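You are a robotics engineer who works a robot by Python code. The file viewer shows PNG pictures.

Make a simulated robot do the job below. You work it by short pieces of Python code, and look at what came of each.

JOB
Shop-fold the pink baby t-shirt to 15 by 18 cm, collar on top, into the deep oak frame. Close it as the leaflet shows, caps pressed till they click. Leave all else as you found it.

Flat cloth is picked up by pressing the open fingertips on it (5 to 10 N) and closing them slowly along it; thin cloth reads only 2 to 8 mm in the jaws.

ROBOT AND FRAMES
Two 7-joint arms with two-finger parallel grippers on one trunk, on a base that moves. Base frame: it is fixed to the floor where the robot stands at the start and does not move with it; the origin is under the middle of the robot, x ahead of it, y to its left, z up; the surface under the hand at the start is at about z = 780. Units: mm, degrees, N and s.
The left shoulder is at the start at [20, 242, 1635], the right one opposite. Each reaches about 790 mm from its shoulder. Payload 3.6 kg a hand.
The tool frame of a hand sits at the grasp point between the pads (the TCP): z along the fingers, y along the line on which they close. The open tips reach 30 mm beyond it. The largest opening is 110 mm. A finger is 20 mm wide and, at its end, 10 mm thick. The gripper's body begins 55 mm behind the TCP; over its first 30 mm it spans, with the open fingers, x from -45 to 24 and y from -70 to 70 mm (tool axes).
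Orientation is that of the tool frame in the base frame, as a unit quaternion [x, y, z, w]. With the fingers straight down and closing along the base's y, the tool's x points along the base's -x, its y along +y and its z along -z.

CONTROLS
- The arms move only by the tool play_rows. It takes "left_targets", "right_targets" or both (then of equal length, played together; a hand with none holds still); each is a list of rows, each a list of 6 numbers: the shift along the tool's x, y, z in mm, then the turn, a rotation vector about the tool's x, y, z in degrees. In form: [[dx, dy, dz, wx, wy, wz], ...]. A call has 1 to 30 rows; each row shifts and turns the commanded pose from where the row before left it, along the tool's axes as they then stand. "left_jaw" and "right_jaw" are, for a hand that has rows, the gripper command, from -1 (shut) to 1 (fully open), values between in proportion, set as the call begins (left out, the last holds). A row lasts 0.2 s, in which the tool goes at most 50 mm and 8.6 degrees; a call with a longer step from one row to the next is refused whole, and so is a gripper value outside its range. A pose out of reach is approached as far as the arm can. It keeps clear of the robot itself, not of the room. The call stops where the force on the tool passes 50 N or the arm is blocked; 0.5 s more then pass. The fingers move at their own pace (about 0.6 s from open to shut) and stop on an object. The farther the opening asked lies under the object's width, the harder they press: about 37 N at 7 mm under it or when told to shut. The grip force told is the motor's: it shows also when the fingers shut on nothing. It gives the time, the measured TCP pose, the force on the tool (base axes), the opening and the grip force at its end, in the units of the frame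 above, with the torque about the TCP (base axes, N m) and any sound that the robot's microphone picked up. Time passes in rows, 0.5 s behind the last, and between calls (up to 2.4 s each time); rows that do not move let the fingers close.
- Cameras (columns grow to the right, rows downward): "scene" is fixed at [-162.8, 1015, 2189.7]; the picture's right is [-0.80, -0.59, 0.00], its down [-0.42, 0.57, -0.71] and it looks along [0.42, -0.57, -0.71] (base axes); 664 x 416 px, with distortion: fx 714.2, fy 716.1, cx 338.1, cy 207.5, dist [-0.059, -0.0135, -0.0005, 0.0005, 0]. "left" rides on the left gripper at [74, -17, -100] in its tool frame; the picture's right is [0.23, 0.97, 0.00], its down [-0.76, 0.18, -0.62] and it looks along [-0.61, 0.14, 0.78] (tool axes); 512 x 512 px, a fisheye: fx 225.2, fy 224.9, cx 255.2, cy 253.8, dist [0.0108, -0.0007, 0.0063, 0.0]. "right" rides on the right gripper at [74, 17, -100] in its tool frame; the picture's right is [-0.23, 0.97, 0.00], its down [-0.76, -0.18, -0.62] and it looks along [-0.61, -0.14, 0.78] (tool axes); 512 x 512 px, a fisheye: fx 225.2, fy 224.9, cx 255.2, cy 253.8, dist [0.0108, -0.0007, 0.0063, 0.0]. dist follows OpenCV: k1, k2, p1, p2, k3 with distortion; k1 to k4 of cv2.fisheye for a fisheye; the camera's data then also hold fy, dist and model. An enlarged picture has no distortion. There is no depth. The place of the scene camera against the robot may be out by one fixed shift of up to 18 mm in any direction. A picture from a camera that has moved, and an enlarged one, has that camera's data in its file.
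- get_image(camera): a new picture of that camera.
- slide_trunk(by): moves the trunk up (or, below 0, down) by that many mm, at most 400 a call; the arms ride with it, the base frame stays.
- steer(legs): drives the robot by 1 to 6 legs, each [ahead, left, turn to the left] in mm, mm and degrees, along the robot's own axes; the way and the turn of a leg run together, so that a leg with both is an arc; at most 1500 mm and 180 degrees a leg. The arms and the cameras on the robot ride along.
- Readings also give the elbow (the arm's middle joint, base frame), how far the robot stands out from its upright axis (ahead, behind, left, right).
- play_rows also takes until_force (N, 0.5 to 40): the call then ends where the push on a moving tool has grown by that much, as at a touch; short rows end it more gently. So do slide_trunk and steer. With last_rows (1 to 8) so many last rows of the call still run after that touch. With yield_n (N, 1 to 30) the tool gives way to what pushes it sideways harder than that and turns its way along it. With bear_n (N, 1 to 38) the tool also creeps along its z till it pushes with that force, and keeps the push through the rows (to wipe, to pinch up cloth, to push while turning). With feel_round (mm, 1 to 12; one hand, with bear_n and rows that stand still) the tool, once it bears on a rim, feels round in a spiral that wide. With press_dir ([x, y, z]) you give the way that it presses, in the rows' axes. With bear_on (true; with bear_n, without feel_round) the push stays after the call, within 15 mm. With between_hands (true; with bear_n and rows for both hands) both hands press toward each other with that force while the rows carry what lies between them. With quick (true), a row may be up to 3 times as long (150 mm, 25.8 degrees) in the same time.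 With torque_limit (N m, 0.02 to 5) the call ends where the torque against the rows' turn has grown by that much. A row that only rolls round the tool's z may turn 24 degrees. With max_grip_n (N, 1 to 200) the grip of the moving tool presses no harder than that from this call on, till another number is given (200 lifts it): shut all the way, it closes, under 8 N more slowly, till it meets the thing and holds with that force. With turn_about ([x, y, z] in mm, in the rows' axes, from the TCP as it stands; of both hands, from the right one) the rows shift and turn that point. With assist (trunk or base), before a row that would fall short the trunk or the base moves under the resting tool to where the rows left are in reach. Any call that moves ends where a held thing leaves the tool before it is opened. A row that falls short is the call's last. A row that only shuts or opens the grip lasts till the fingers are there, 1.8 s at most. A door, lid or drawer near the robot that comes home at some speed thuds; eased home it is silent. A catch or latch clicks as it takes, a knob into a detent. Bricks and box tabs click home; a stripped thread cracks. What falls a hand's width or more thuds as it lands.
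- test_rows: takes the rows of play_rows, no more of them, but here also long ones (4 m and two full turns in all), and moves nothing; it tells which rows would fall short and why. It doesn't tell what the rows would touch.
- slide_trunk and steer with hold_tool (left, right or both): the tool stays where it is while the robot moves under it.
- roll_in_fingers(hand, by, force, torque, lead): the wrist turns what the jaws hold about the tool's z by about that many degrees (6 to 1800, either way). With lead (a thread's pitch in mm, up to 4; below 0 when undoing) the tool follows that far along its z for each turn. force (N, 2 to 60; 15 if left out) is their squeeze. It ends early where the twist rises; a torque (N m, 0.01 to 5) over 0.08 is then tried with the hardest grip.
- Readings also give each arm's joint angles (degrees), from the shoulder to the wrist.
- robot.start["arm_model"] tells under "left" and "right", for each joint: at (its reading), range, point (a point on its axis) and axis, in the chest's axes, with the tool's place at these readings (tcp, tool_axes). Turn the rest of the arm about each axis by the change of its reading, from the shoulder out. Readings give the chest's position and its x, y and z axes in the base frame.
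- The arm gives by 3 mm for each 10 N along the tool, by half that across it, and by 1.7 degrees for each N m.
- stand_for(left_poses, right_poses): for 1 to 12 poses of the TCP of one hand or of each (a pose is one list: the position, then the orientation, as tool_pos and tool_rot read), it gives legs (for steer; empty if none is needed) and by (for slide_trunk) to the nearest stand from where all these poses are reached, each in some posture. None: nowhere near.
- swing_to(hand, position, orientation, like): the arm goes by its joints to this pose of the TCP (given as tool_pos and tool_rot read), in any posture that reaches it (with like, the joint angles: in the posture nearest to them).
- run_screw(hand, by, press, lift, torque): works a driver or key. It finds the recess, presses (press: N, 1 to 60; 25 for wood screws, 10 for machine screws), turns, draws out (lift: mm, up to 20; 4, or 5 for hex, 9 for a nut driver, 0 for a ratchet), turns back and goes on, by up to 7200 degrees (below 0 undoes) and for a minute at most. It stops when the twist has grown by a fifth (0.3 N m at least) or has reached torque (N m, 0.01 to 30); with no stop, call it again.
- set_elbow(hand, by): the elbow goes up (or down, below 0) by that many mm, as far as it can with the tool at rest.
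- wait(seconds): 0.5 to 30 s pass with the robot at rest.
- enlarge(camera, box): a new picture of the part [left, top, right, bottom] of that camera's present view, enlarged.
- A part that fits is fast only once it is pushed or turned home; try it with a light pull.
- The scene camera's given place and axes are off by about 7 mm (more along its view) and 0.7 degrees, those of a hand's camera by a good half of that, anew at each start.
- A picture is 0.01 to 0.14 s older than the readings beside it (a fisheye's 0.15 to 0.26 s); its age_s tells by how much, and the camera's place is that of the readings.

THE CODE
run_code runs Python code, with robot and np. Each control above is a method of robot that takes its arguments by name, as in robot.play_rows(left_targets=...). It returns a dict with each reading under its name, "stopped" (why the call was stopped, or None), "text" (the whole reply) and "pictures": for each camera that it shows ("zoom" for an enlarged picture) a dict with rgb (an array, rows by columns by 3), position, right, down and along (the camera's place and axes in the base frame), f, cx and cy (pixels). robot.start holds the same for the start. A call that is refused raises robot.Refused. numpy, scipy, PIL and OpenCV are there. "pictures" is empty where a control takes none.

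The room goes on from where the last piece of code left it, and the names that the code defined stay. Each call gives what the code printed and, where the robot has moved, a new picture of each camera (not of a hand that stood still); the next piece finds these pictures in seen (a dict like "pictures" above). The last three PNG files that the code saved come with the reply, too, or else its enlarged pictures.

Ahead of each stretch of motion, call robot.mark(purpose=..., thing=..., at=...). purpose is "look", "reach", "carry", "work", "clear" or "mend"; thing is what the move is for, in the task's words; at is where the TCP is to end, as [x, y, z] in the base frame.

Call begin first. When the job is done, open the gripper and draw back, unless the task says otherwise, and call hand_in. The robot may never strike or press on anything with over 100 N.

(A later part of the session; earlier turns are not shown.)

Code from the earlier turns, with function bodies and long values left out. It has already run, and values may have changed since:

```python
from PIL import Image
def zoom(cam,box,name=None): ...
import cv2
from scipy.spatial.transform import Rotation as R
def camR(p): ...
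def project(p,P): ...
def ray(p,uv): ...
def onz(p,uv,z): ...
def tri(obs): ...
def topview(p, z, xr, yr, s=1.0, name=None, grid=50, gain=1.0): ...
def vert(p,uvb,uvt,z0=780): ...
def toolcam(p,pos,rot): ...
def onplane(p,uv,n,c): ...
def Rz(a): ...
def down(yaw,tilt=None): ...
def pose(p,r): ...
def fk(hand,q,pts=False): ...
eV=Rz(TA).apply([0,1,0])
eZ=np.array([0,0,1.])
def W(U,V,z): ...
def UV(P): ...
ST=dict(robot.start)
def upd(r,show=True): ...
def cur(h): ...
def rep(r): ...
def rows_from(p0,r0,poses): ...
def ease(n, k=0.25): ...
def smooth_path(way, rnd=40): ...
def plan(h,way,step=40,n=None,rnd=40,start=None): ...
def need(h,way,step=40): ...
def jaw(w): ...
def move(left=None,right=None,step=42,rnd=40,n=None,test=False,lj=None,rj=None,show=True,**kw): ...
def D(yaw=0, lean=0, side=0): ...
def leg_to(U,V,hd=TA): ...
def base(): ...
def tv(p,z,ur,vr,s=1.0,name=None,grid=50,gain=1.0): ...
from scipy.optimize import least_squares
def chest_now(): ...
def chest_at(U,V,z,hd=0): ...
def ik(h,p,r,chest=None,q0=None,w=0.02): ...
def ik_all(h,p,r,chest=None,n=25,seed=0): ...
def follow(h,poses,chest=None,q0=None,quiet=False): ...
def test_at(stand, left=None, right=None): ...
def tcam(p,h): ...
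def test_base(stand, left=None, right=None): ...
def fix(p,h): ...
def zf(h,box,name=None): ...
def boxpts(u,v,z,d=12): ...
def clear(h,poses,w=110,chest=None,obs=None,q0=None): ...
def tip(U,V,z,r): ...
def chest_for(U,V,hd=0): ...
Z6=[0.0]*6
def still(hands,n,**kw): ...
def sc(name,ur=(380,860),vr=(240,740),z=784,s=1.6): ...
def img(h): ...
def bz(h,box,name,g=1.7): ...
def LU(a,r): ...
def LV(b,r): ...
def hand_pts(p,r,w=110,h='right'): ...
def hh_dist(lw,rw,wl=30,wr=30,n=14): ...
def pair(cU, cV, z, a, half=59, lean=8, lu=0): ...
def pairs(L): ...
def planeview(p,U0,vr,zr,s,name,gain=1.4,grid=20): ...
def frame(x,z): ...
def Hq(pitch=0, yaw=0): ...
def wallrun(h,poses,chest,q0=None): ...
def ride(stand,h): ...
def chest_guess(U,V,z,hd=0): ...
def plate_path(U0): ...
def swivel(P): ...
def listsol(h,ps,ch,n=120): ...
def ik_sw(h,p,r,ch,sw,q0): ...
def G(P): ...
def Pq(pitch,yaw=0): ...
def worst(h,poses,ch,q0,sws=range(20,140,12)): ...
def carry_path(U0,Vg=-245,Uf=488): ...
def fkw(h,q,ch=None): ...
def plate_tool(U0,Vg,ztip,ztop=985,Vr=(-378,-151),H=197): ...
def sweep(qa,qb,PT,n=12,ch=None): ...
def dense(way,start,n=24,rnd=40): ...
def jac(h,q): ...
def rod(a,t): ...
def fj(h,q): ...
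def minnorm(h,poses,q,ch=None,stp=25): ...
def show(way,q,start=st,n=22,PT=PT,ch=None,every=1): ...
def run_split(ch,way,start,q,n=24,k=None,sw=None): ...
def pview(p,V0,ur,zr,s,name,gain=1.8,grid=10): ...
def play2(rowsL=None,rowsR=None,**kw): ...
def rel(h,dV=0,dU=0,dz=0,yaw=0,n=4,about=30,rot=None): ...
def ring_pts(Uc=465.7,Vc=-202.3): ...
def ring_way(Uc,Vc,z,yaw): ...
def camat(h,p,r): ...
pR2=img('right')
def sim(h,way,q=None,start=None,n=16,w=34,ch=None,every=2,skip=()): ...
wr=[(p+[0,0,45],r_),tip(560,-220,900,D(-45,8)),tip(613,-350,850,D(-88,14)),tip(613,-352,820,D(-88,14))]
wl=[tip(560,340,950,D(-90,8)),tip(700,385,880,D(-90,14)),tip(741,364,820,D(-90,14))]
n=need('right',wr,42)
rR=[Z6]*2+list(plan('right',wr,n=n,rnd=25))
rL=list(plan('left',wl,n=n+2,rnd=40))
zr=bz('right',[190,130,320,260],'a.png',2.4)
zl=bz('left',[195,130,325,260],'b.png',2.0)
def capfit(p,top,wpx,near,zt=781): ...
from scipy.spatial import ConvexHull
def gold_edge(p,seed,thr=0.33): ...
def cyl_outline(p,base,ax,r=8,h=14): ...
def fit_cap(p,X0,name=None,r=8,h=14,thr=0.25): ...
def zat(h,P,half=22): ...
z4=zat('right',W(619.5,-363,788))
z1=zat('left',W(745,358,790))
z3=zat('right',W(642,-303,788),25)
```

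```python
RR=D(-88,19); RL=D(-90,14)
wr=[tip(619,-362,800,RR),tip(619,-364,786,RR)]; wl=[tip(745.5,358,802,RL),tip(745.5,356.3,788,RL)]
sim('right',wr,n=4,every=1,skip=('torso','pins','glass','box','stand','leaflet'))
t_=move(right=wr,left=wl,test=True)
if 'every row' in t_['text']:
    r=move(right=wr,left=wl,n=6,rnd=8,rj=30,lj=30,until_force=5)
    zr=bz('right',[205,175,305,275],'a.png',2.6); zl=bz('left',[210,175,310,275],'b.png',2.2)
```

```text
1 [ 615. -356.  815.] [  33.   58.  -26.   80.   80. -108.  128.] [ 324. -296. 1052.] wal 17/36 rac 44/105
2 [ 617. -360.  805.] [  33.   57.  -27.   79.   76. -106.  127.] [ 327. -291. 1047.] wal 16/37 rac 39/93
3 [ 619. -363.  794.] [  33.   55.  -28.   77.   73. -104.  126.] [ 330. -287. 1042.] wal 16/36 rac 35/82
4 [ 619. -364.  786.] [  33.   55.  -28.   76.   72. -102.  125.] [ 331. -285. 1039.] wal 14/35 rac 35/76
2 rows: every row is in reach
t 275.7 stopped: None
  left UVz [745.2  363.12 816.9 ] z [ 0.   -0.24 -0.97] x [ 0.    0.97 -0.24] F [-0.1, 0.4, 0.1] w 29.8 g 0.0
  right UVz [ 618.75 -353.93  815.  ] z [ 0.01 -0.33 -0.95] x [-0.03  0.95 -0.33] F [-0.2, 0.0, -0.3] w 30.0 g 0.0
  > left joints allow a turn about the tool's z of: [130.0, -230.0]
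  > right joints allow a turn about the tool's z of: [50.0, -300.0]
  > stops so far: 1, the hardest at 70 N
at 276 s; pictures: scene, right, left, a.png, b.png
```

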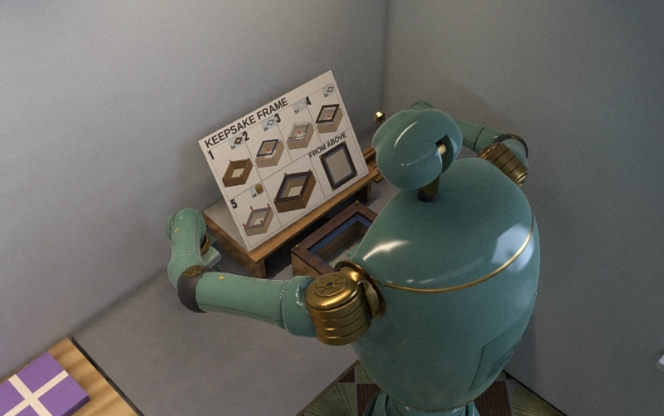

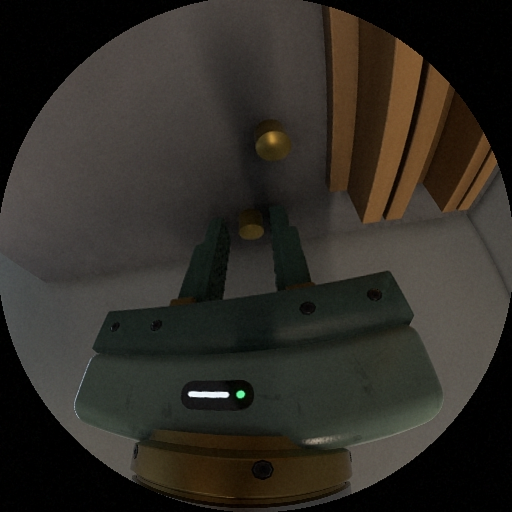

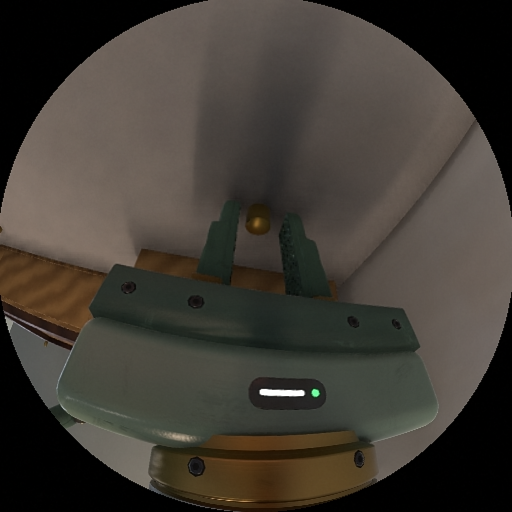

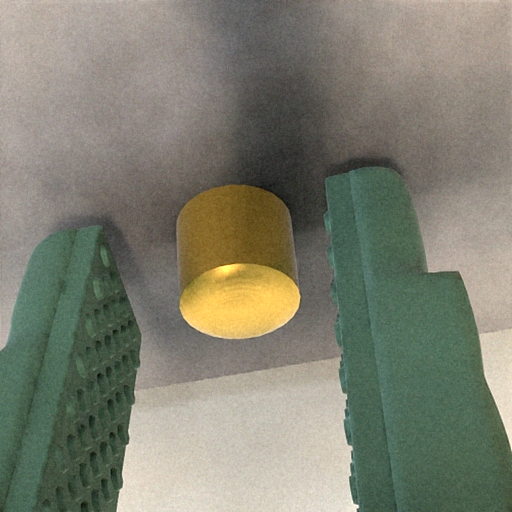

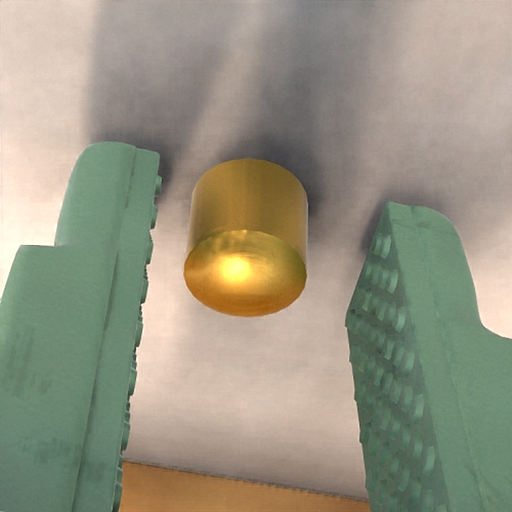

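```python
z4=zat('right',W(619,-364,788),24); z1=zat('left',W(745.5,357,790),24)
f4=fit_cap(z4,(619,-364,780)); f1=fit_cap(z1,(745.5,357,783)); print(f4,f1)
r=still(['left','right'],1,left_jaw=-1,right_jaw=-1,max_grip_n=40)
z4=zat('right',W(619,-364,788),24); z1=zat('left',W(745.5,357,790),24)
g4=fit_cap(z4,f4[0],'a.png'); g1=fit_cap(z1,f1[0],'b.png'); print(g4,g1)
CAP={}
for h,g in(('right',g4),('left',g1)):
    p,r_=cur(h); CAP[h]=(r_.inv().apply(W(*g[0])-p),r_.inv().apply(eZ)); print(h,CAP[h])
```

```text
(array([ 619.92, -365.11,  779.17]), np.float64(1.4373351477377927)) (array([744.82, 356.26, 780.87]), np.float64(1.096976085465842))
t 276.9 stopped: None
  left UVz [744.77 364.18 817.2 ] z [ 0.   -0.24 -0.97] x [ 0.    0.97 -0.24] F [0.1, 0.2, -0.3] w 15.6 g 37.1
  right UVz [ 618.72 -353.73  815.2 ] z [ 0.01 -0.33 -0.95] x [-0.03  0.95 -0.33] F [0.2, 0.7, 1.4] w 15.6 g 36.7
  > left joints allow a turn about the tool's z of: [130.0, -230.0]
  > right joints allow a turn about the tool's z of: [50.0, -300.0]
  > stops so far: 1, the hardest at 70 N
(array([ 618.17, -368.6 ,  776.35]), np.float64(6.975695188835873)) (array([746.17, 355.01, 779.46]), np.float64(5.333552727725228))
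right (array([-1.39, -1.01, 41.57]), array([-0.33, -0.  , -0.95]))
left (array([ 0.18,  1.34, 38.84]), array([-0.24,  0.  , -0.97]))
at 277 s; pictures: scene, right, left, a.png, b.png
```

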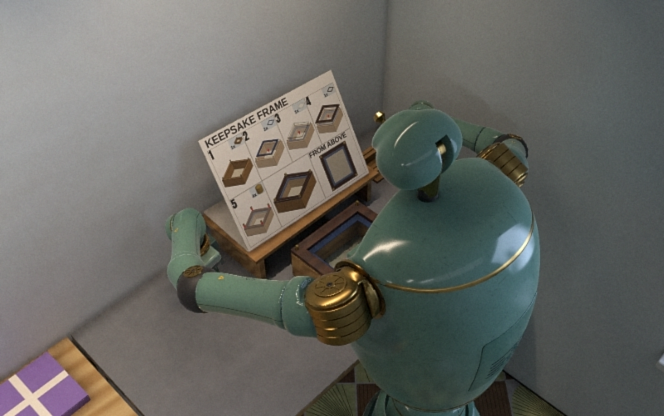

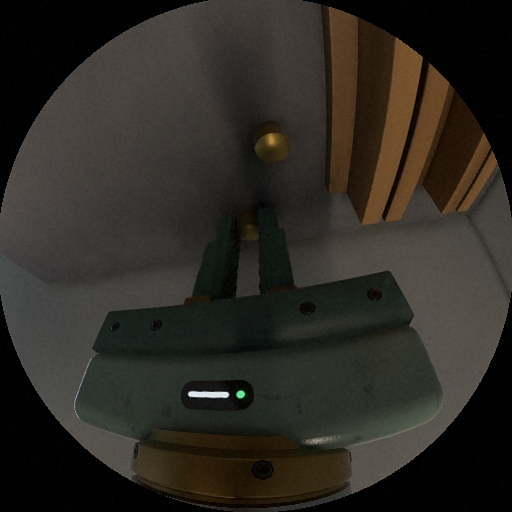

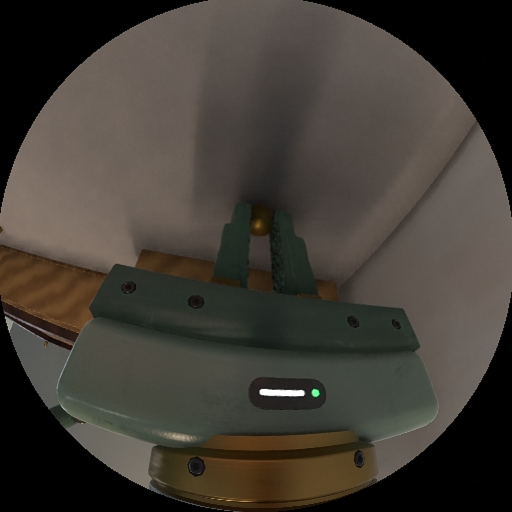

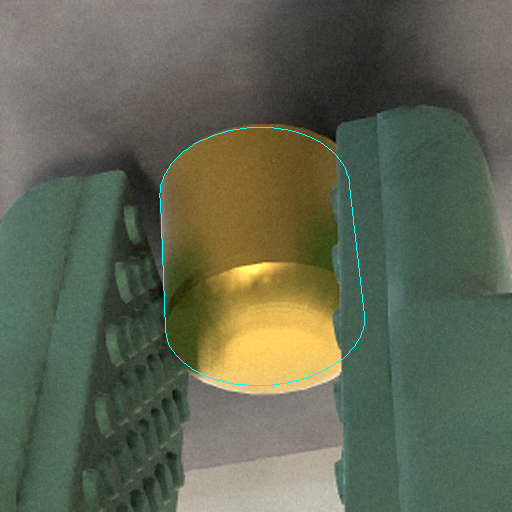

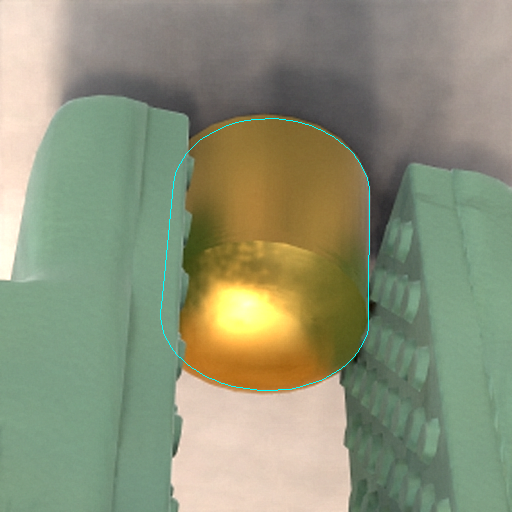

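```python
def cap_in_hand(h,p,X0,name=None,thr=0.22):
    im=cv2.GaussianBlur(p['rgb'].astype(np.float32),(0,0),1.2); green=(im[...,1]>im[...,0]*1.12)&(im[...,2]>im[...,0]*0.8)
    gd=cv2.distanceTransform((~green).astype(np.uint8),cv2.DIST_L2,3)
    E=gold_edge(p,project(p,(W(*X0)+[0,0,7])[None])[0],thr); E=E[gd[E[:,1].astype(int),E[:,0].astype(int)]>28][::2]
    def res(x):
        o=cyl_outline(p,W(x[0],x[1],X0[2]),eZ); return np.array([cv2.pointPolygonTest(o,(float(u),float(v)),True)-0.5 for u,v in E])
    s=least_squares(res,np.array(X0[:2],float),loss='cauchy',f_scale=2,jac=lambda x:np.array([(res(x+d)-res(x-d))/0.1 for d in np.eye(2)*0.05]).T)
    X=W(*s.x,X0[2])
    if name:
        I=np.clip(p['rgb']*2.0,0,255).astype(np.uint8).copy(); cv2.polylines(I,[cyl_outline(p,X,eZ).round().astype(np.int32)],True,(0,255,255),1); Image.fromarray(I).save(name)
    pp,r_=cur(h); CAP[h]=(r_.inv().apply(X-pp),r_.inv().apply(eZ)); print(h,UV(X),np.median(np.abs(s.fun)),CAP[h])
cap_in_hand('right',z4,(619,-364.5,779.7),'a.png'); cap_in_hand('left',z1,(745,356,781.3),'b.png')
def cap_pose(h,U,V,z,r):
    a=r.apply(CAP[h][1]); w=np.cross(a,eZ); r=R.from_rotvec(w)*r
    return (W(U,V,z)-r.apply(CAP[h][0]),r)
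wr=[cap_pose('right',617,-358,815,RR),cap_pose('right',585,-230,900,D(-55,19)),cap_pose('right',590,-40,925,D(-5,19)),cap_pose('right',593.5,-11,908,D(0,19))]
wl=[cap_pose('left',740,368,820,RL),cap_pose('left',690,378,885,RL),cap_pose('left',600,335,925,RL),cap_pose('left',593.5,225,920,RL),cap_pose('left',593.5,205,905,RL)]
sim('right',wr,w=16,skip=('glass',)); sim('left',wl,w=16,skip=('glass','wall','rack')); t_=move(right=wr,left=wl,test=True)
```

```text
right [ 619.24 -364.92  779.7 ] 1.221221334139471 (array([ 0.96,  0.18, 37.21]), array([-0.33, -0.  , -0.95]))
left [745.39 356.76 781.3 ] 1.8525122871145876 (array([ 1.43,  0.56, 36.63]), array([-0.24,  0.  , -0.97]))
1 [ 618. -361.  798.] [  33.   56.  -28.   78.   74. -105.  127.] [ 329. -288. 1043.] lea 107/156 sta 99/160 wal 17/37 box 193/241 rac 45/86 pin 201/235 tor 444/298
3 [ 612. -337.  835.] [  31.   60.  -27.   89.   80. -111.  131.] [ 316. -302. 1059.] lea 86/146 sta 86/152 wal 38/43 box 180/241 rac 58/124 pin 187/246 tor 411/307
5 [ 598. -282.  872.] [  28.   66.  -27.  106.   86. -115.  131.] [ 300. -316. 1079.] lea 78/124 sta 82/136 wal 89/32 box 139/209 rac 88/169 pin 142/211 tor 340/317
7 [ 585. -225.  905.] [  30.   68.  -28.  119.   92. -120.  130.] [ 299. -321. 1090.] lea 84/113 sta 100/142 wal 142/27 box 127/189 rac 121/209 pin 132/189 tor 279/304
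9 [ 586. -171.  915.] [  33.   64.  -30.  126.   93. -124.  125.] [ 314. -311. 1075.] lea 67/103 sta 62/141 wal 186/38 box 119/167 rac 130/224 pin 128/164 tor 240/272
11 [ 588. -116.  922.] [  37.   58.  -34.  130.   95. -128.  119.] [ 335. -294. 1058.] lea 43/105 sta 53/148 wal 233/54 box 87/152 rac 153/243 pin 90/146 tor 202/243
13 [588. -61. 929.] [  42.   52.  -38.  132.   97. -132.  113.] [ 361. -271. 1042.] lea 52/113 sta 60/156 wal 283/77 box 57/147 rac 180/267 pin 49/139 tor 172/218
15 [591. -21. 921.] [  43.   46.  -41.  131.   95. -133.  108.] [ 376. -247. 1023.] lea 50/110 sta 53/148 wal 321/101 box 46/136 rac 200/275 pin 30/125 tor 159/202
16 [592. -11. 915.] [  42.   44.  -42.  130.   93. -133.  107.] [ 378. -239. 1016.] lea 47/107 sta 48/142 wal 331/109 box 40/131 rac 204/275 pin 26/119 tor 156/199
1 [744. 359. 795.] [ 79.  24. -93.  58. 114. -76. -38.] [ 505.  547. 1103.] lea 48/59 sta 25/53 box 160/186 pin 177/199 tor 392/262
3 [734. 368. 828.] [ 82.  29. -93.  67. 115. -78. -32.] [ 500.  573. 1122.] lea 44/56 sta 52/79 box 168/198 pin 180/207 tor 381/279
5 [704. 375. 873.] [ 87.  37. -94.  82. 116. -81. -24.] [ 487.  610. 1149.] lea 42/59 sta 58/117 box 168/210 pin 182/215 tor 350/302
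7 [663. 365. 904.] [ 91.  42. -96.  96. 116. -82. -14.] [ 475.  633. 1168.] lea 41/69 sta 54/137 box 148/209 pin 160/210 tor 305/315
9 [617. 342. 924.] [ 94.  44. -97. 108. 114. -82.  -3.] [ 470.  641. 1181.] lea 52/89 sta 51/146 box 127/201 pin 133/197 tor 252/269
11 [597. 300. 930.] [ 95.  39. -98. 111. 112. -81.   6.] [ 487.  618. 1186.] lea 62/93 sta 49/144 box 94/181 pin 95/173 tor 220/236
13 [594. 244. 927.] [ 95.  29. -98. 108. 111. -80.  12.] [ 512.  571. 1184.] lea 60/90 sta 47/140 box 59/155 pin 50/142 tor 207/221
15 [593. 211. 916.] [ 94.  23. -99. 104. 109. -80.  14.] [ 523.  541. 1178.] lea 54/84 sta 39/130 box 42/137 pin 28/122 tor 204/215
16 [593. 205. 912.] [ 94.  22. -99. 103. 108. -79.  14.] [ 525.  535. 1174.] lea 52/82 sta 36/126 box 37/132 pin 23/116 tor 204/214
16 rows: every row is in reach
at 277 s; pictures: scene, a.png, b.png
```

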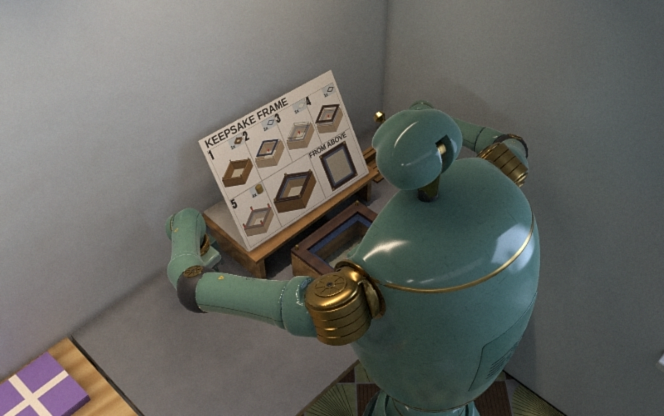

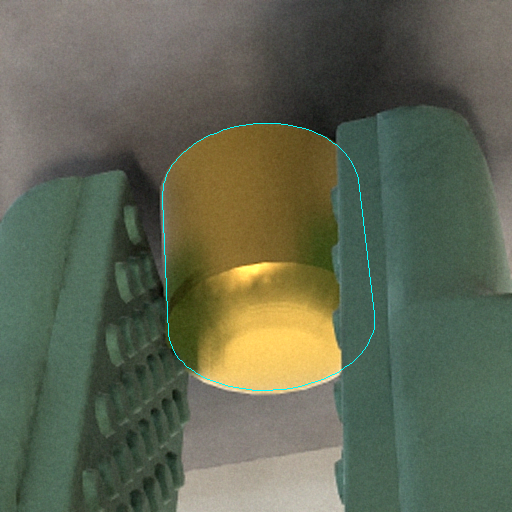

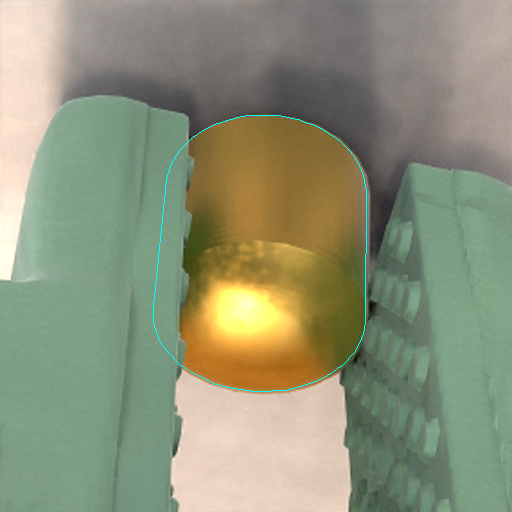

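```python
robot.mark(purpose='carry',thing='two brass caps onto the far pins',at=[float(x) for x in cap_pose('right',593.5,-11,876,D(0,19))[0]])
r=move(right=wr,left=wl,rnd=30,step=40)
zr=bz('right',[200,130,320,250],'a.png',2.6); zl=bz('left',[200,130,320,250],'b.png',2.2)
```

```text
t 280.7 stopped: None
  left UVz [593.94 210.75 940.8 ] z [ 0.   -0.24 -0.97] x [-0.01  0.97 -0.24] F [0.0, 0.3, -0.6] w 15.6 g 36.7
  right UVz [581.32 -11.34 943.1 ] z [ 0.32 -0.   -0.95] x [-0.95 -0.   -0.32] F [-0.6, 0.0, -0.8] w 15.6 g 36.9
  > left joints allow a turn about the tool's z of: [190.0, -200.0]
  > right joints allow a turn about the tool's z of: [60.0, -280.0]
  > stops so far: 1, the hardest at 70 N
at 281 s; pictures: scene, right, left, a.png, b.png
```

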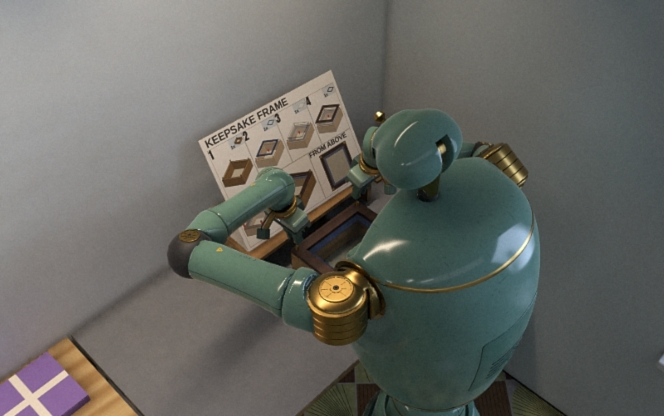

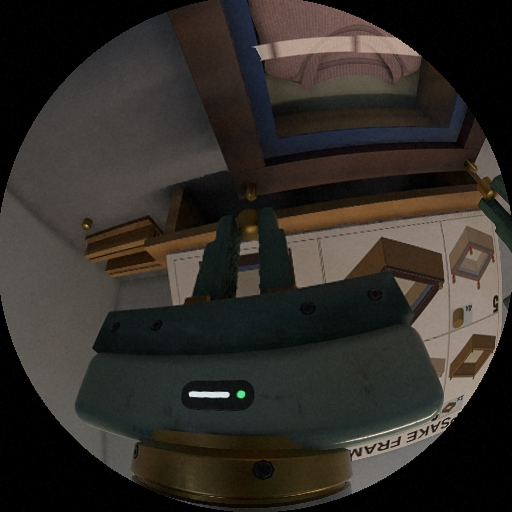

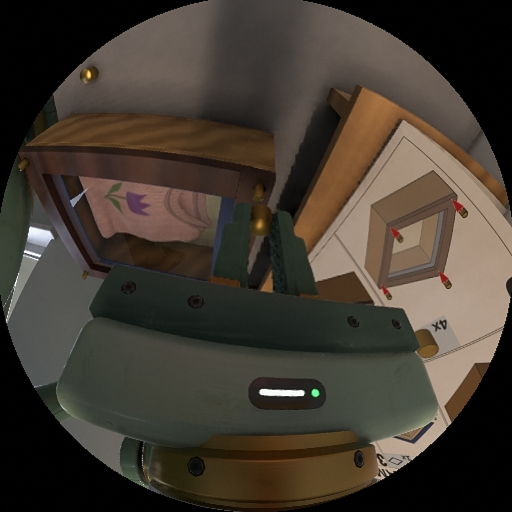

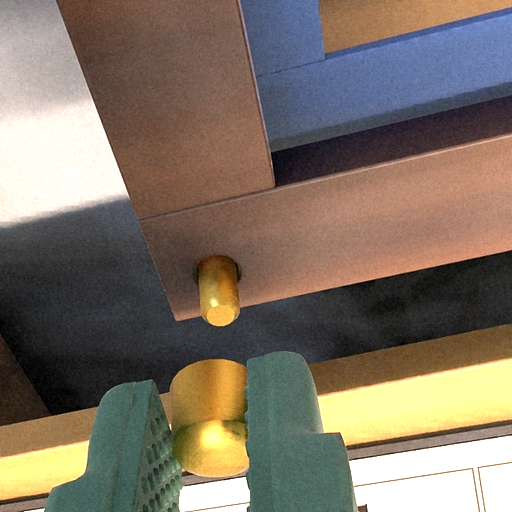

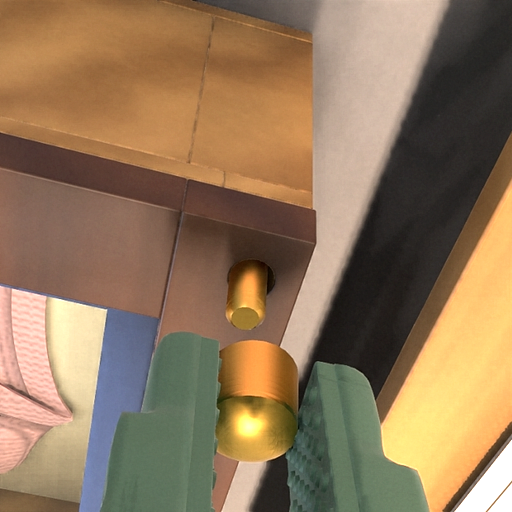

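```python
def capnow(h):
    p,r_=cur(h); return UV(p+r_.apply(CAP[h][0]))
print('caps',capnow('right'),capnow('left'))
for z in(872,874,876,878,880):
    wR=np.linalg.norm(onz(zr,(139,220),z)-onz(zr,(276,187),z)); wL=np.linalg.norm(onz(zl,(185,210),z)-onz(zl,(316,243),z))
    print(z,'R w %.2f'%wR,np.round(UV(onz(zr,(220,315),z+13.3)),1),'L w %.2f'%wL,np.round(UV(onz(zl,(245,317),z+13.3)),1),'table z %.1f'%onplane(zl,(312,33),eV,UV(onz(zl,(316,243),z))[1])[2],'ring bottom %.1f'%onplane(zl,(316,209),eV,UV(onz(zl,(316,243),z))[1])[2])
for z in (790,792,794): print('ring on table w',z,np.linalg.norm(onz(pR2,project(pR2,W(507.5,-334.6,790)[None])[0],z)-onz(pR2,project(pR2,W(533.9,-334.6,790)[None])[0],z)))
zx=bz('right',[455,145,510,205],'c.png',2.6)
```

```text
caps [592.47 -11.3  907.59] [594.55 203.29 904.91]
872 R w 27.62 [595.   -9.3 885.3] L w 26.88 [592.7 200.6 885.3] table z 773.5 ring bottom 859.7
874 R w 27.23 [593.2  -9.  887.3] L w 26.52 [592.5 202.1 887.3] table z 776.8 ring bottom 861.8
876 R w 26.84 [591.4  -8.7 889.3] L w 26.16 [592.2 203.7 889.3] table z 780.1 ring bottom 864.0
878 R w 26.45 [589.5  -8.4 891.3] L w 25.80 [591.9 205.2 891.3] table z 783.5 ring bottom 866.2
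880 R w 26.06 [587.7  -8.1 893.3] L w 25.43 [591.6 206.8 893.3] table z 786.8 ring bottom 868.3
ring on table w 790 26.397437853033797
ring on table w 792 26.016534094091725
ring on table w 794 25.635630335149706
at 281 s; pictures: c.png
```

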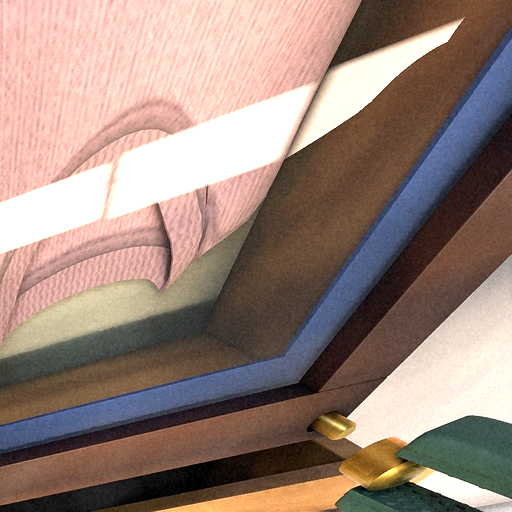

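```python
RR=cur('right')[1]; RL=cur('left')[1]
r=move(right=[cap_pose('right',591.2,-8.7,893,RR)],left=[cap_pose('left',592.2,203.9,893,RL)],n=4)
print('caps',capnow('right'),capnow('left'))
zr=bz('right',[222,180,278,236],'a.png',2.6); zl=bz('left',[232,178,288,234],'b.png',2.2)
zx=bz('right',[455,150,500,195],'c.png',2.6)
```

```text
t 281.9 stopped: None
  left UVz [591.48 211.96 929.1 ] z [ 0.01 -0.24 -0.97] x [-0.    0.97 -0.24] F [0.1, 0.1, 0.0] w 15.6 g 36.7
  right UVz [579.87  -8.6  928.4 ] z [ 0.32 -0.   -0.95] x [-0.95  0.   -0.32] F [-0.1, 0.0, -0.6] w 15.6 g 37.1
  > left joints allow a turn about the tool's z of: [190.0, -200.0]
  > right joints allow a turn about the tool's z of: [60.0, -270.0]
  > stops so far: 1, the hardest at 70 N
caps [590.95  -8.5  892.86] [592.27 204.71 893.17]
at 282 s; pictures: scene, right, left, a.png, b.png, c.png
```

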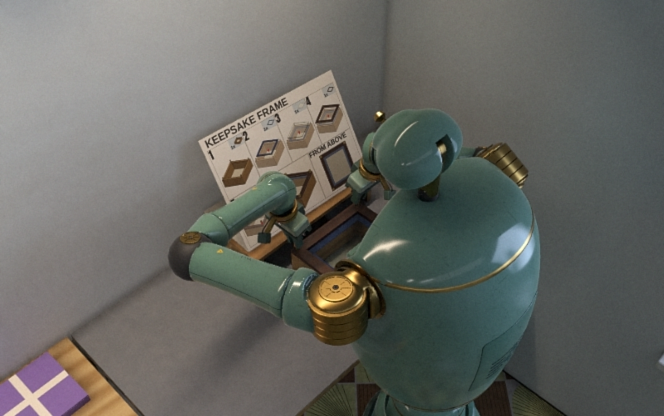

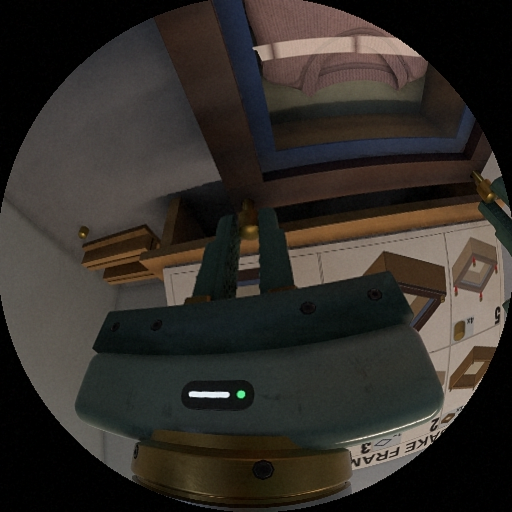

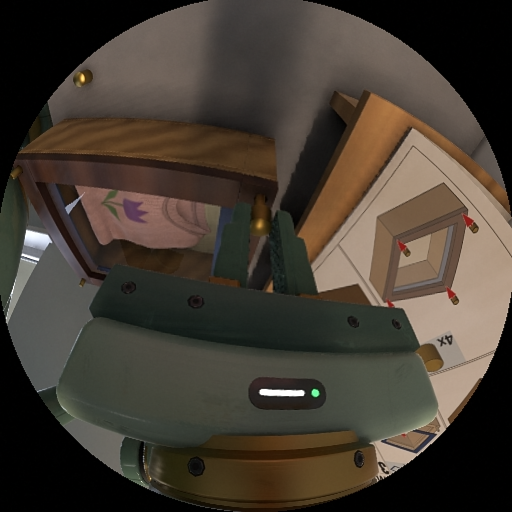

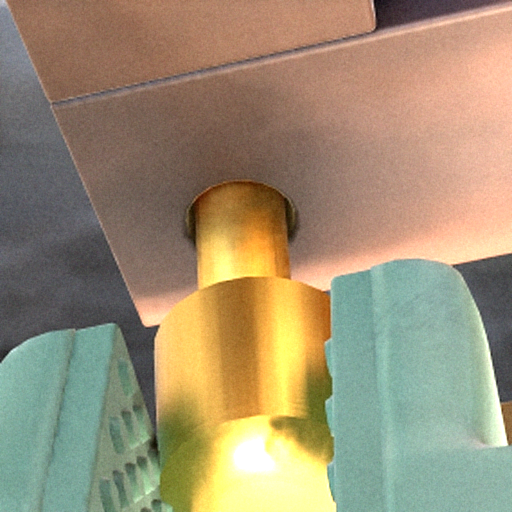

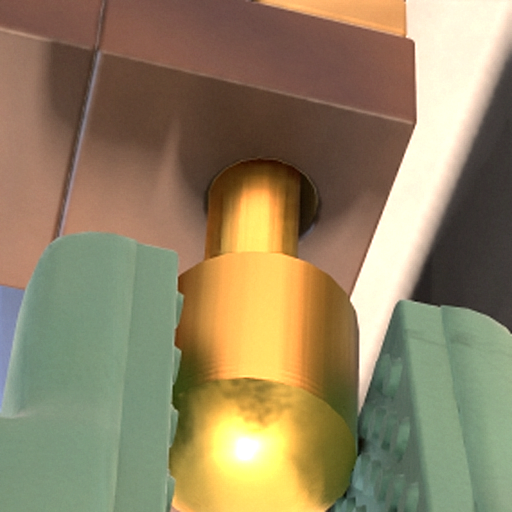

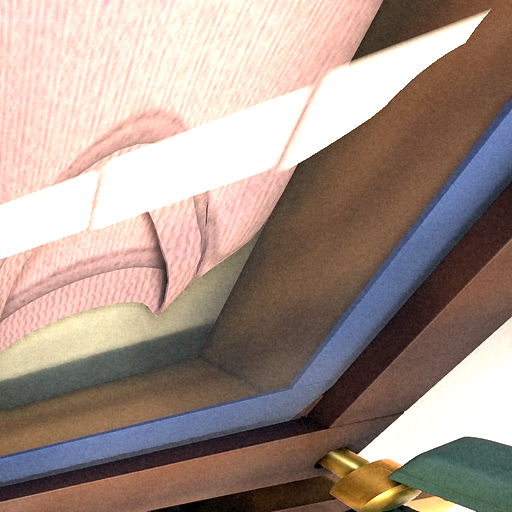

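```python
def lateral(h,p,a,b):
    # offset of the held cap from the upright plane through the camera and the pin's axis
    d=ray(p,a)+ray(p,b); d=UV(d)[:2]; d/=np.linalg.norm(d); n=np.array([-d[1],d[0]]); c=UV(p['position'])[:2]
    ang=np.arccos(np.clip(np.dot(*[v[:2]/np.linalg.norm(v[:2]) for v in(ray(p,a),ray(p,b))]),-1,1))
    return -((capnow(h)[:2]-c)@n)*n, np.linalg.norm(capnow(h)[:2]-c)*np.sin(ang/2)*2
print('right',lateral('right',zr,(197,260),(290,260)),'left',lateral('left',zl,(206,240),(299,240)))
for h,p,nm in(('right',zr,'a.png'),('left',zl,'b.png')):
    I=np.clip(p['rgb']*2.0,0,255).astype(np.uint8).copy(); c=capnow(h)
    cv2.polylines(I,[cyl_outline(p,W(*c),eZ).round().astype(np.int32)],True,(0,255,255),1)
    cv2.polylines(I,[cyl_outline(p,W(c[0],c[1],876),eZ,3.75,13).round().astype(np.int32)],True,(0,255,0),1); Image.fromarray(I).save(nm)
zx=bz('right',[466,164,500,198],'c.png',2.6)
```

```text
right (array([-0.05, -0.28]), np.float64(7.825603157088963)) left (array([-0.68, -0.14]), np.float64(7.763187737476294))
at 282 s; pictures: a.png, b.png, c.png
```

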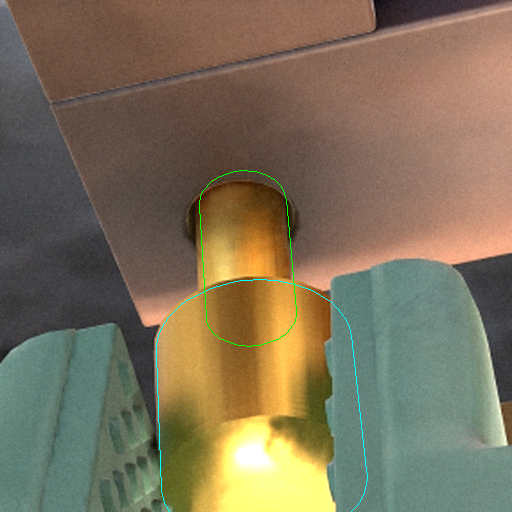

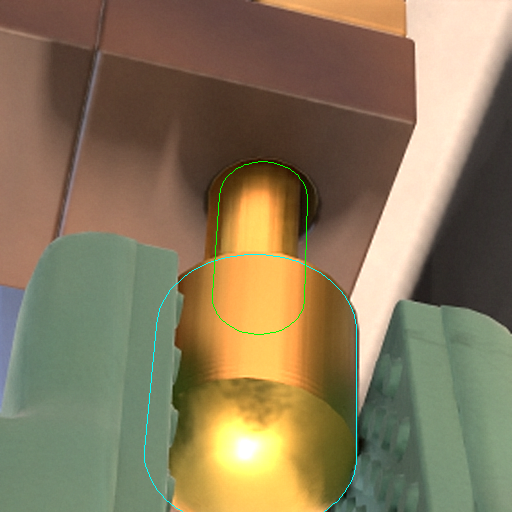

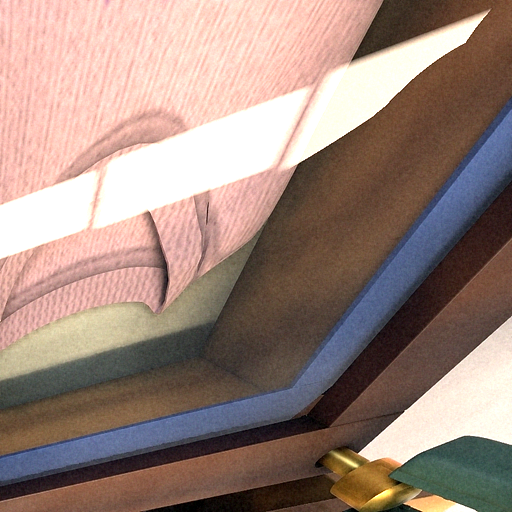

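```python
robot.mark(purpose='work',thing='press two brass caps onto the far pins',at=[float(x) for x in cap_pose('right',591.6,-8.8,876,RR)[0]])
def downrows(h,dU,dV,dz,n=7):
    c=capnow(h); r_=cur(h)[1]
    return list(plan(h,[cap_pose(h,c[0]+dU,c[1]+dV,c[2]-1.5,r_),cap_pose(h,c[0]+dU,c[1]+dV,c[2]-dz,r_)],n=n,rnd=0.5))
r=play2(downrows('left',-0.7,-0.3,15),downrows('right',0.7,-0.3,15),until_force=5)
print('caps',capnow('right'),capnow('left'))
zr=bz('right',[222,180,278,236],'a.png',2.6); zl=bz('left',[232,178,288,234],'b.png',2.2)
```

```text
t 283.2 stopped: stopped in row 4 (right hand): the force on the tool changed by as much as was asked; the commanded pose now lies on the row's line, as far along as the tool got
  left UVz [591.15 212.12 925.4 ] z [ 0.   -0.24 -0.97] x [-0.01  0.97 -0.24] F [0.5, 1.1, 0.0] w 15.6 g 37.3
  right UVz [579.92  -8.99 924.5 ] z [ 0.33  0.   -0.94] x [-0.94  0.   -0.33] F [-1.9, 0.2, -1.0] w 15.6 g 37.2
  > left joints allow a turn about the tool's z of: [190.0, -200.0]
  > right joints allow a turn about the tool's z of: [70.0, -270.0]
  > stops so far: 1, the hardest at 70 N
  > stopped in row 4 (right hand): the force on the tool changed by as much as was asked; the commanded pose now lies on the row's line, as far along as the tool got
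caps [591.21  -8.73 889.03] [591.71 204.61 889.52]
at 283 s; pictures: scene, right, left, a.png, b.png
```

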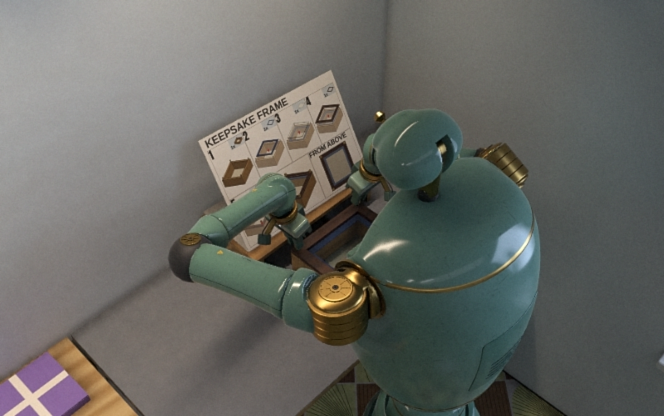

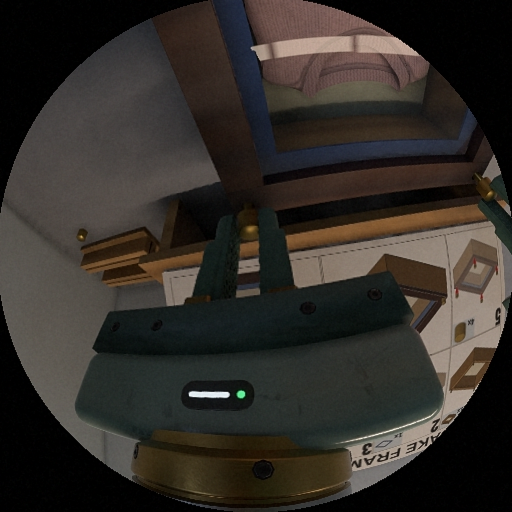

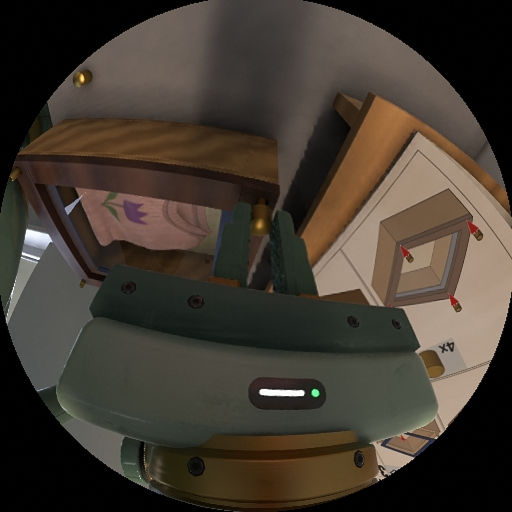

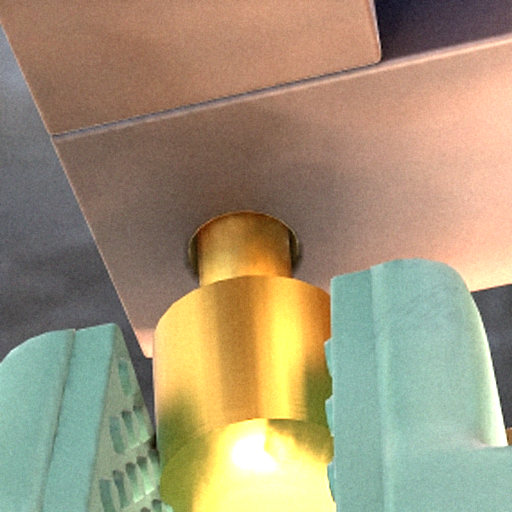

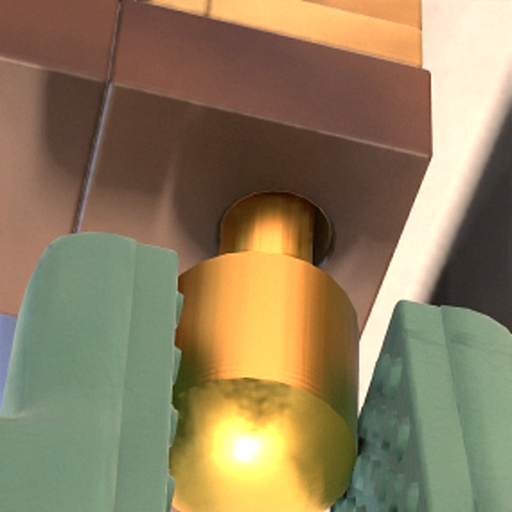

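```python
def press(h,fr=3,bn=25):
    pd=[float(x) for x in cur(h)[1].inv().apply(-eZ)]
    r=upd(robot.play_rows(**{h+'_targets':[Z6]*3},bear_n=bn,feel_round=fr,press_dir=pd)); print('cap',capnow(h)); return r
r=press('right')
zr=bz('right',[222,180,278,236],'a.png',2.6)
```

```text
t 286.7 stopped: stopped in row 3 (right hand): it sank and bears again, or is held from two sides; the commanded pose is now the measured one
  left UVz [591.02 212.41 925.5 ] z [ 0.   -0.24 -0.97] x [-0.01  0.97 -0.24] F [0.5, 0.0, -0.6] w 15.6 g 36.8
  right UVz [578.72  -9.04 913.6 ] z [ 0.36  0.   -0.93] x [-0.93  0.   -0.36] F [-1.1, 1.9, -0.2] w 15.6 g 37.3
  > right joints allow a turn about the tool's z of: [100.0, -270.0]
  > the right tool went since the first touch: [-0.7, 0.3, -1.7]
  > heard: snap
  > stops so far: 1, the hardest at 70 N
  > stopped in row 3 (right hand): it sank and bears again, or is held from two sides; the commanded pose is now the measured one
cap [591.3   -8.72 878.57]
at 287 s; pictures: scene, right, a.png
```

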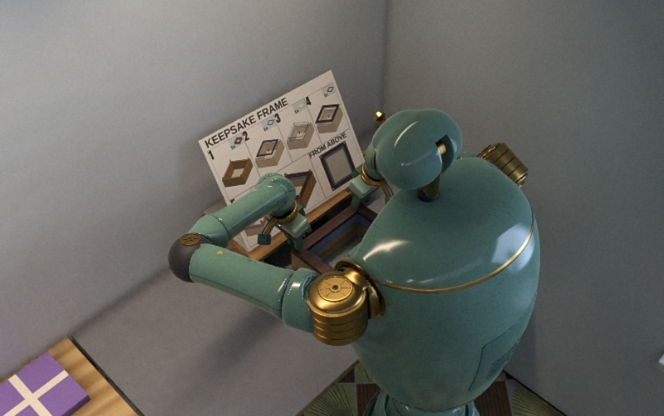

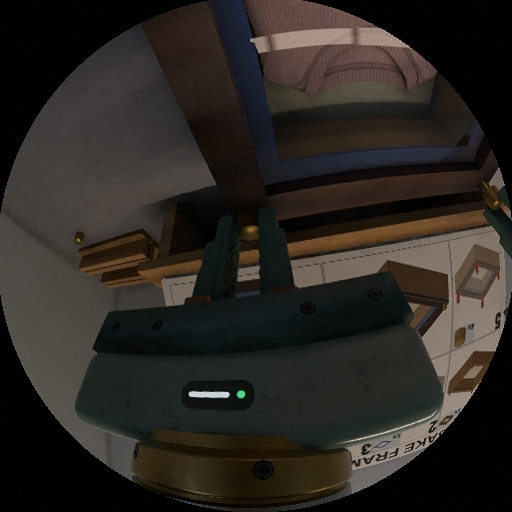

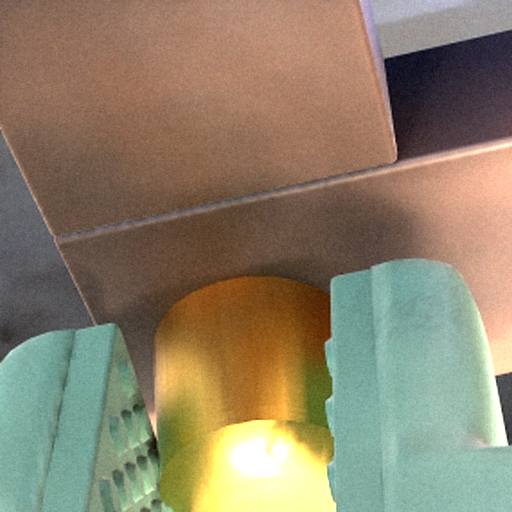

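```python
r=press('left')
zl=bz('left',[232,178,288,234],'b.png',2.2)
zx=bz('right',[466,164,506,215],'c.png',2.6)
```

```text
t 304.4 stopped: None
  left UVz [590.4  212.54 914.5 ] z [-0.   -0.26 -0.97] x [ 0.02  0.97 -0.26] F [1.0, -0.8, 7.4] w 15.6 g 37.4
  right UVz [578.48  -9.57 913.6 ] z [ 0.36  0.   -0.93] x [-0.93  0.   -0.36] F [-1.4, -0.8, 0.4] w 15.6 g 37.3
  > left joints allow a turn about the tool's z of: [190.0, -200.0]
  > the left tool went since the first touch: [-1.3, 0.3, -0.2]
  > stops so far: 1, the hardest at 70 N
cap [590.9  204.49 878.73]
at 304 s; pictures: scene, left, b.png, c.png
```

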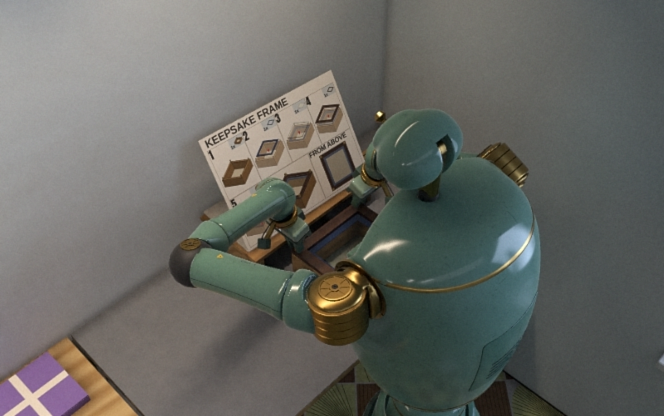

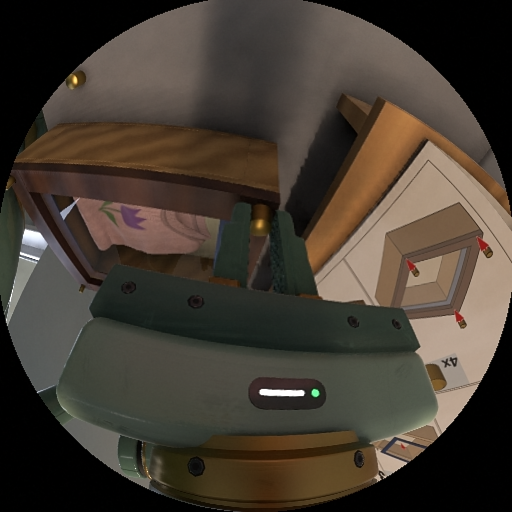

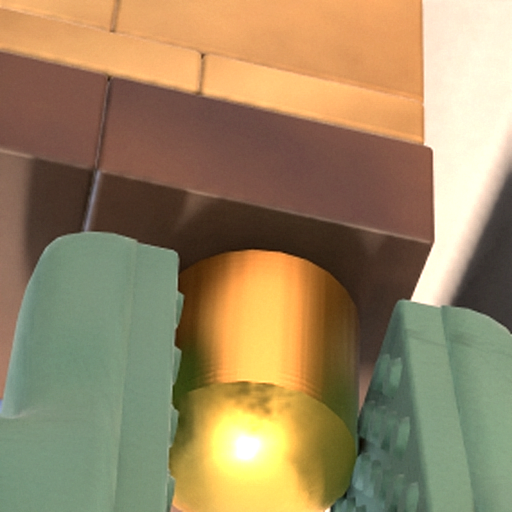

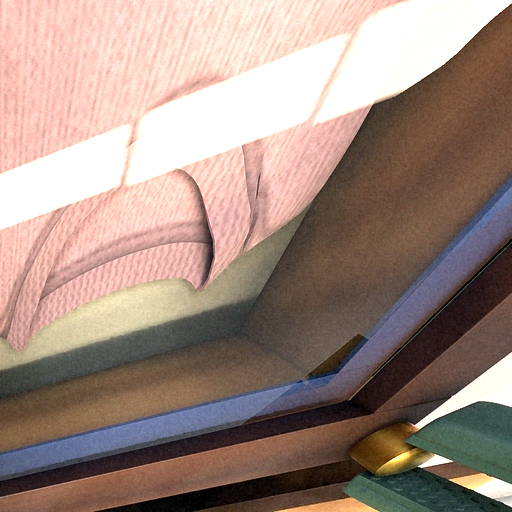

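```python
r=upd(robot.play_rows(left_targets=rel('left',dz=-8,n=5),until_force=20)); print(capnow('left'))
zl=bz('left',[232,178,288,234],'b.png',2.2)
```

```text
t 305.6 stopped: None
  left UVz [590.35 212.93 913.4 ] z [ 0.   -0.26 -0.96] x [ 0.01  0.96 -0.26] F [3.0, 1.4, 23.5] w 15.6 g 37.4
  right UVz [578.37  -9.49 913.5 ] z [ 0.36  0.   -0.93] x [-0.93  0.01 -0.36] F [0.1, -1.3, -0.5] w 15.6 g 36.9
  > left joints allow a turn about the tool's z of: [190.0, -190.0]
  > heard: snap
  > stops so far: 1, the hardest at 70 N
[591.02 204.7  877.68]
at 306 s; pictures: scene, b.png
```

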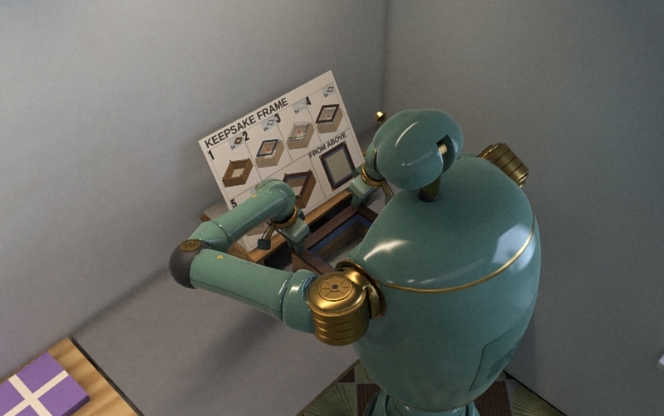

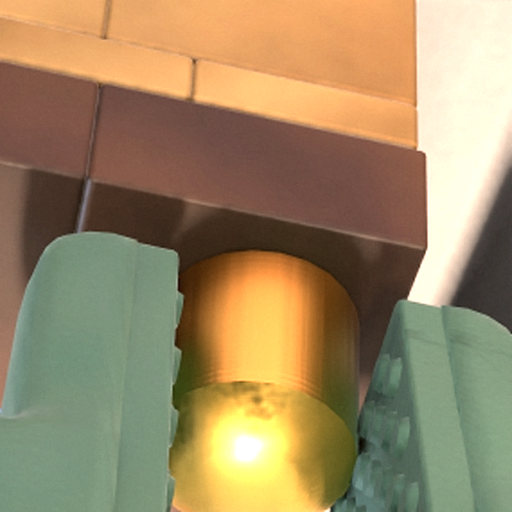

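```python
r=play2(rel('left',dz=8.2,n=4)+[Z6,Z6],rel('right',dz=1.2,n=4)+[Z6,Z6]); print(capnow('right'),capnow('left'),ST.get('left_mean force'),ST.get('right_mean force'))
```

```text
t 306.9 stopped: None
  left UVz [590.36 212.83 913.4 ] z [ 0.   -0.26 -0.97] x [ 0.01  0.97 -0.26] F [2.0, -0.3, 4.8] w 15.6 g 37.1
  right UVz [578.47  -9.47 913.6 ] z [ 0.36  0.   -0.93] x [-0.93  0.   -0.36] F [-1.8, 0.3, -3.0] w 15.6 g 36.9
  > left joints allow a turn about the tool's z of: [190.0, -200.0]
  > right joints allow a turn about the tool's z of: [100.0, -270.0]
  > stops so far: 1, the hardest at 70 N
[591.05  -9.22 878.57] [590.97 204.85 877.62] [2.06, -0.19, 4.71] [-1.63, 0.1, -2.79]
at 307 s; pictures: scene
```

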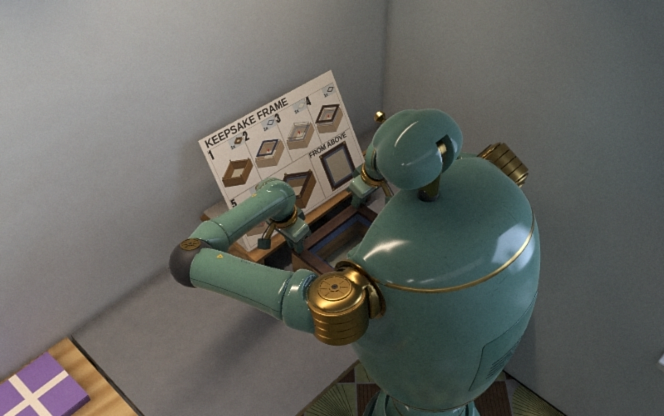

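```python
r=play2(rel('left',dz=3.8,n=2)+[Z6,Z6],None); print(capnow('right'),capnow('left'),ST.get('left_mean force'))
```

```text
t 307.8 stopped: None
  left UVz [590.14 213.01 913.5 ] z [-0.   -0.25 -0.97] x [ 0.01  0.97 -0.25] F [2.7, -1.0, -4.8] w 15.6 g 37.0
  right UVz [578.53  -9.16 913.6 ] z [ 0.36  0.   -0.93] x [-0.93  0.   -0.36] F [-3.4, 0.9, -2.6] w 15.6 g 36.8
  > left joints allow a turn about the tool's z of: [190.0, -200.0]
  > stops so far: 1, the hardest at 70 N
[590.98  -8.92 878.52] [590.63 205.22 877.68] [2.35, -0.7, -4.72]
at 308 s; pictures: scene
```

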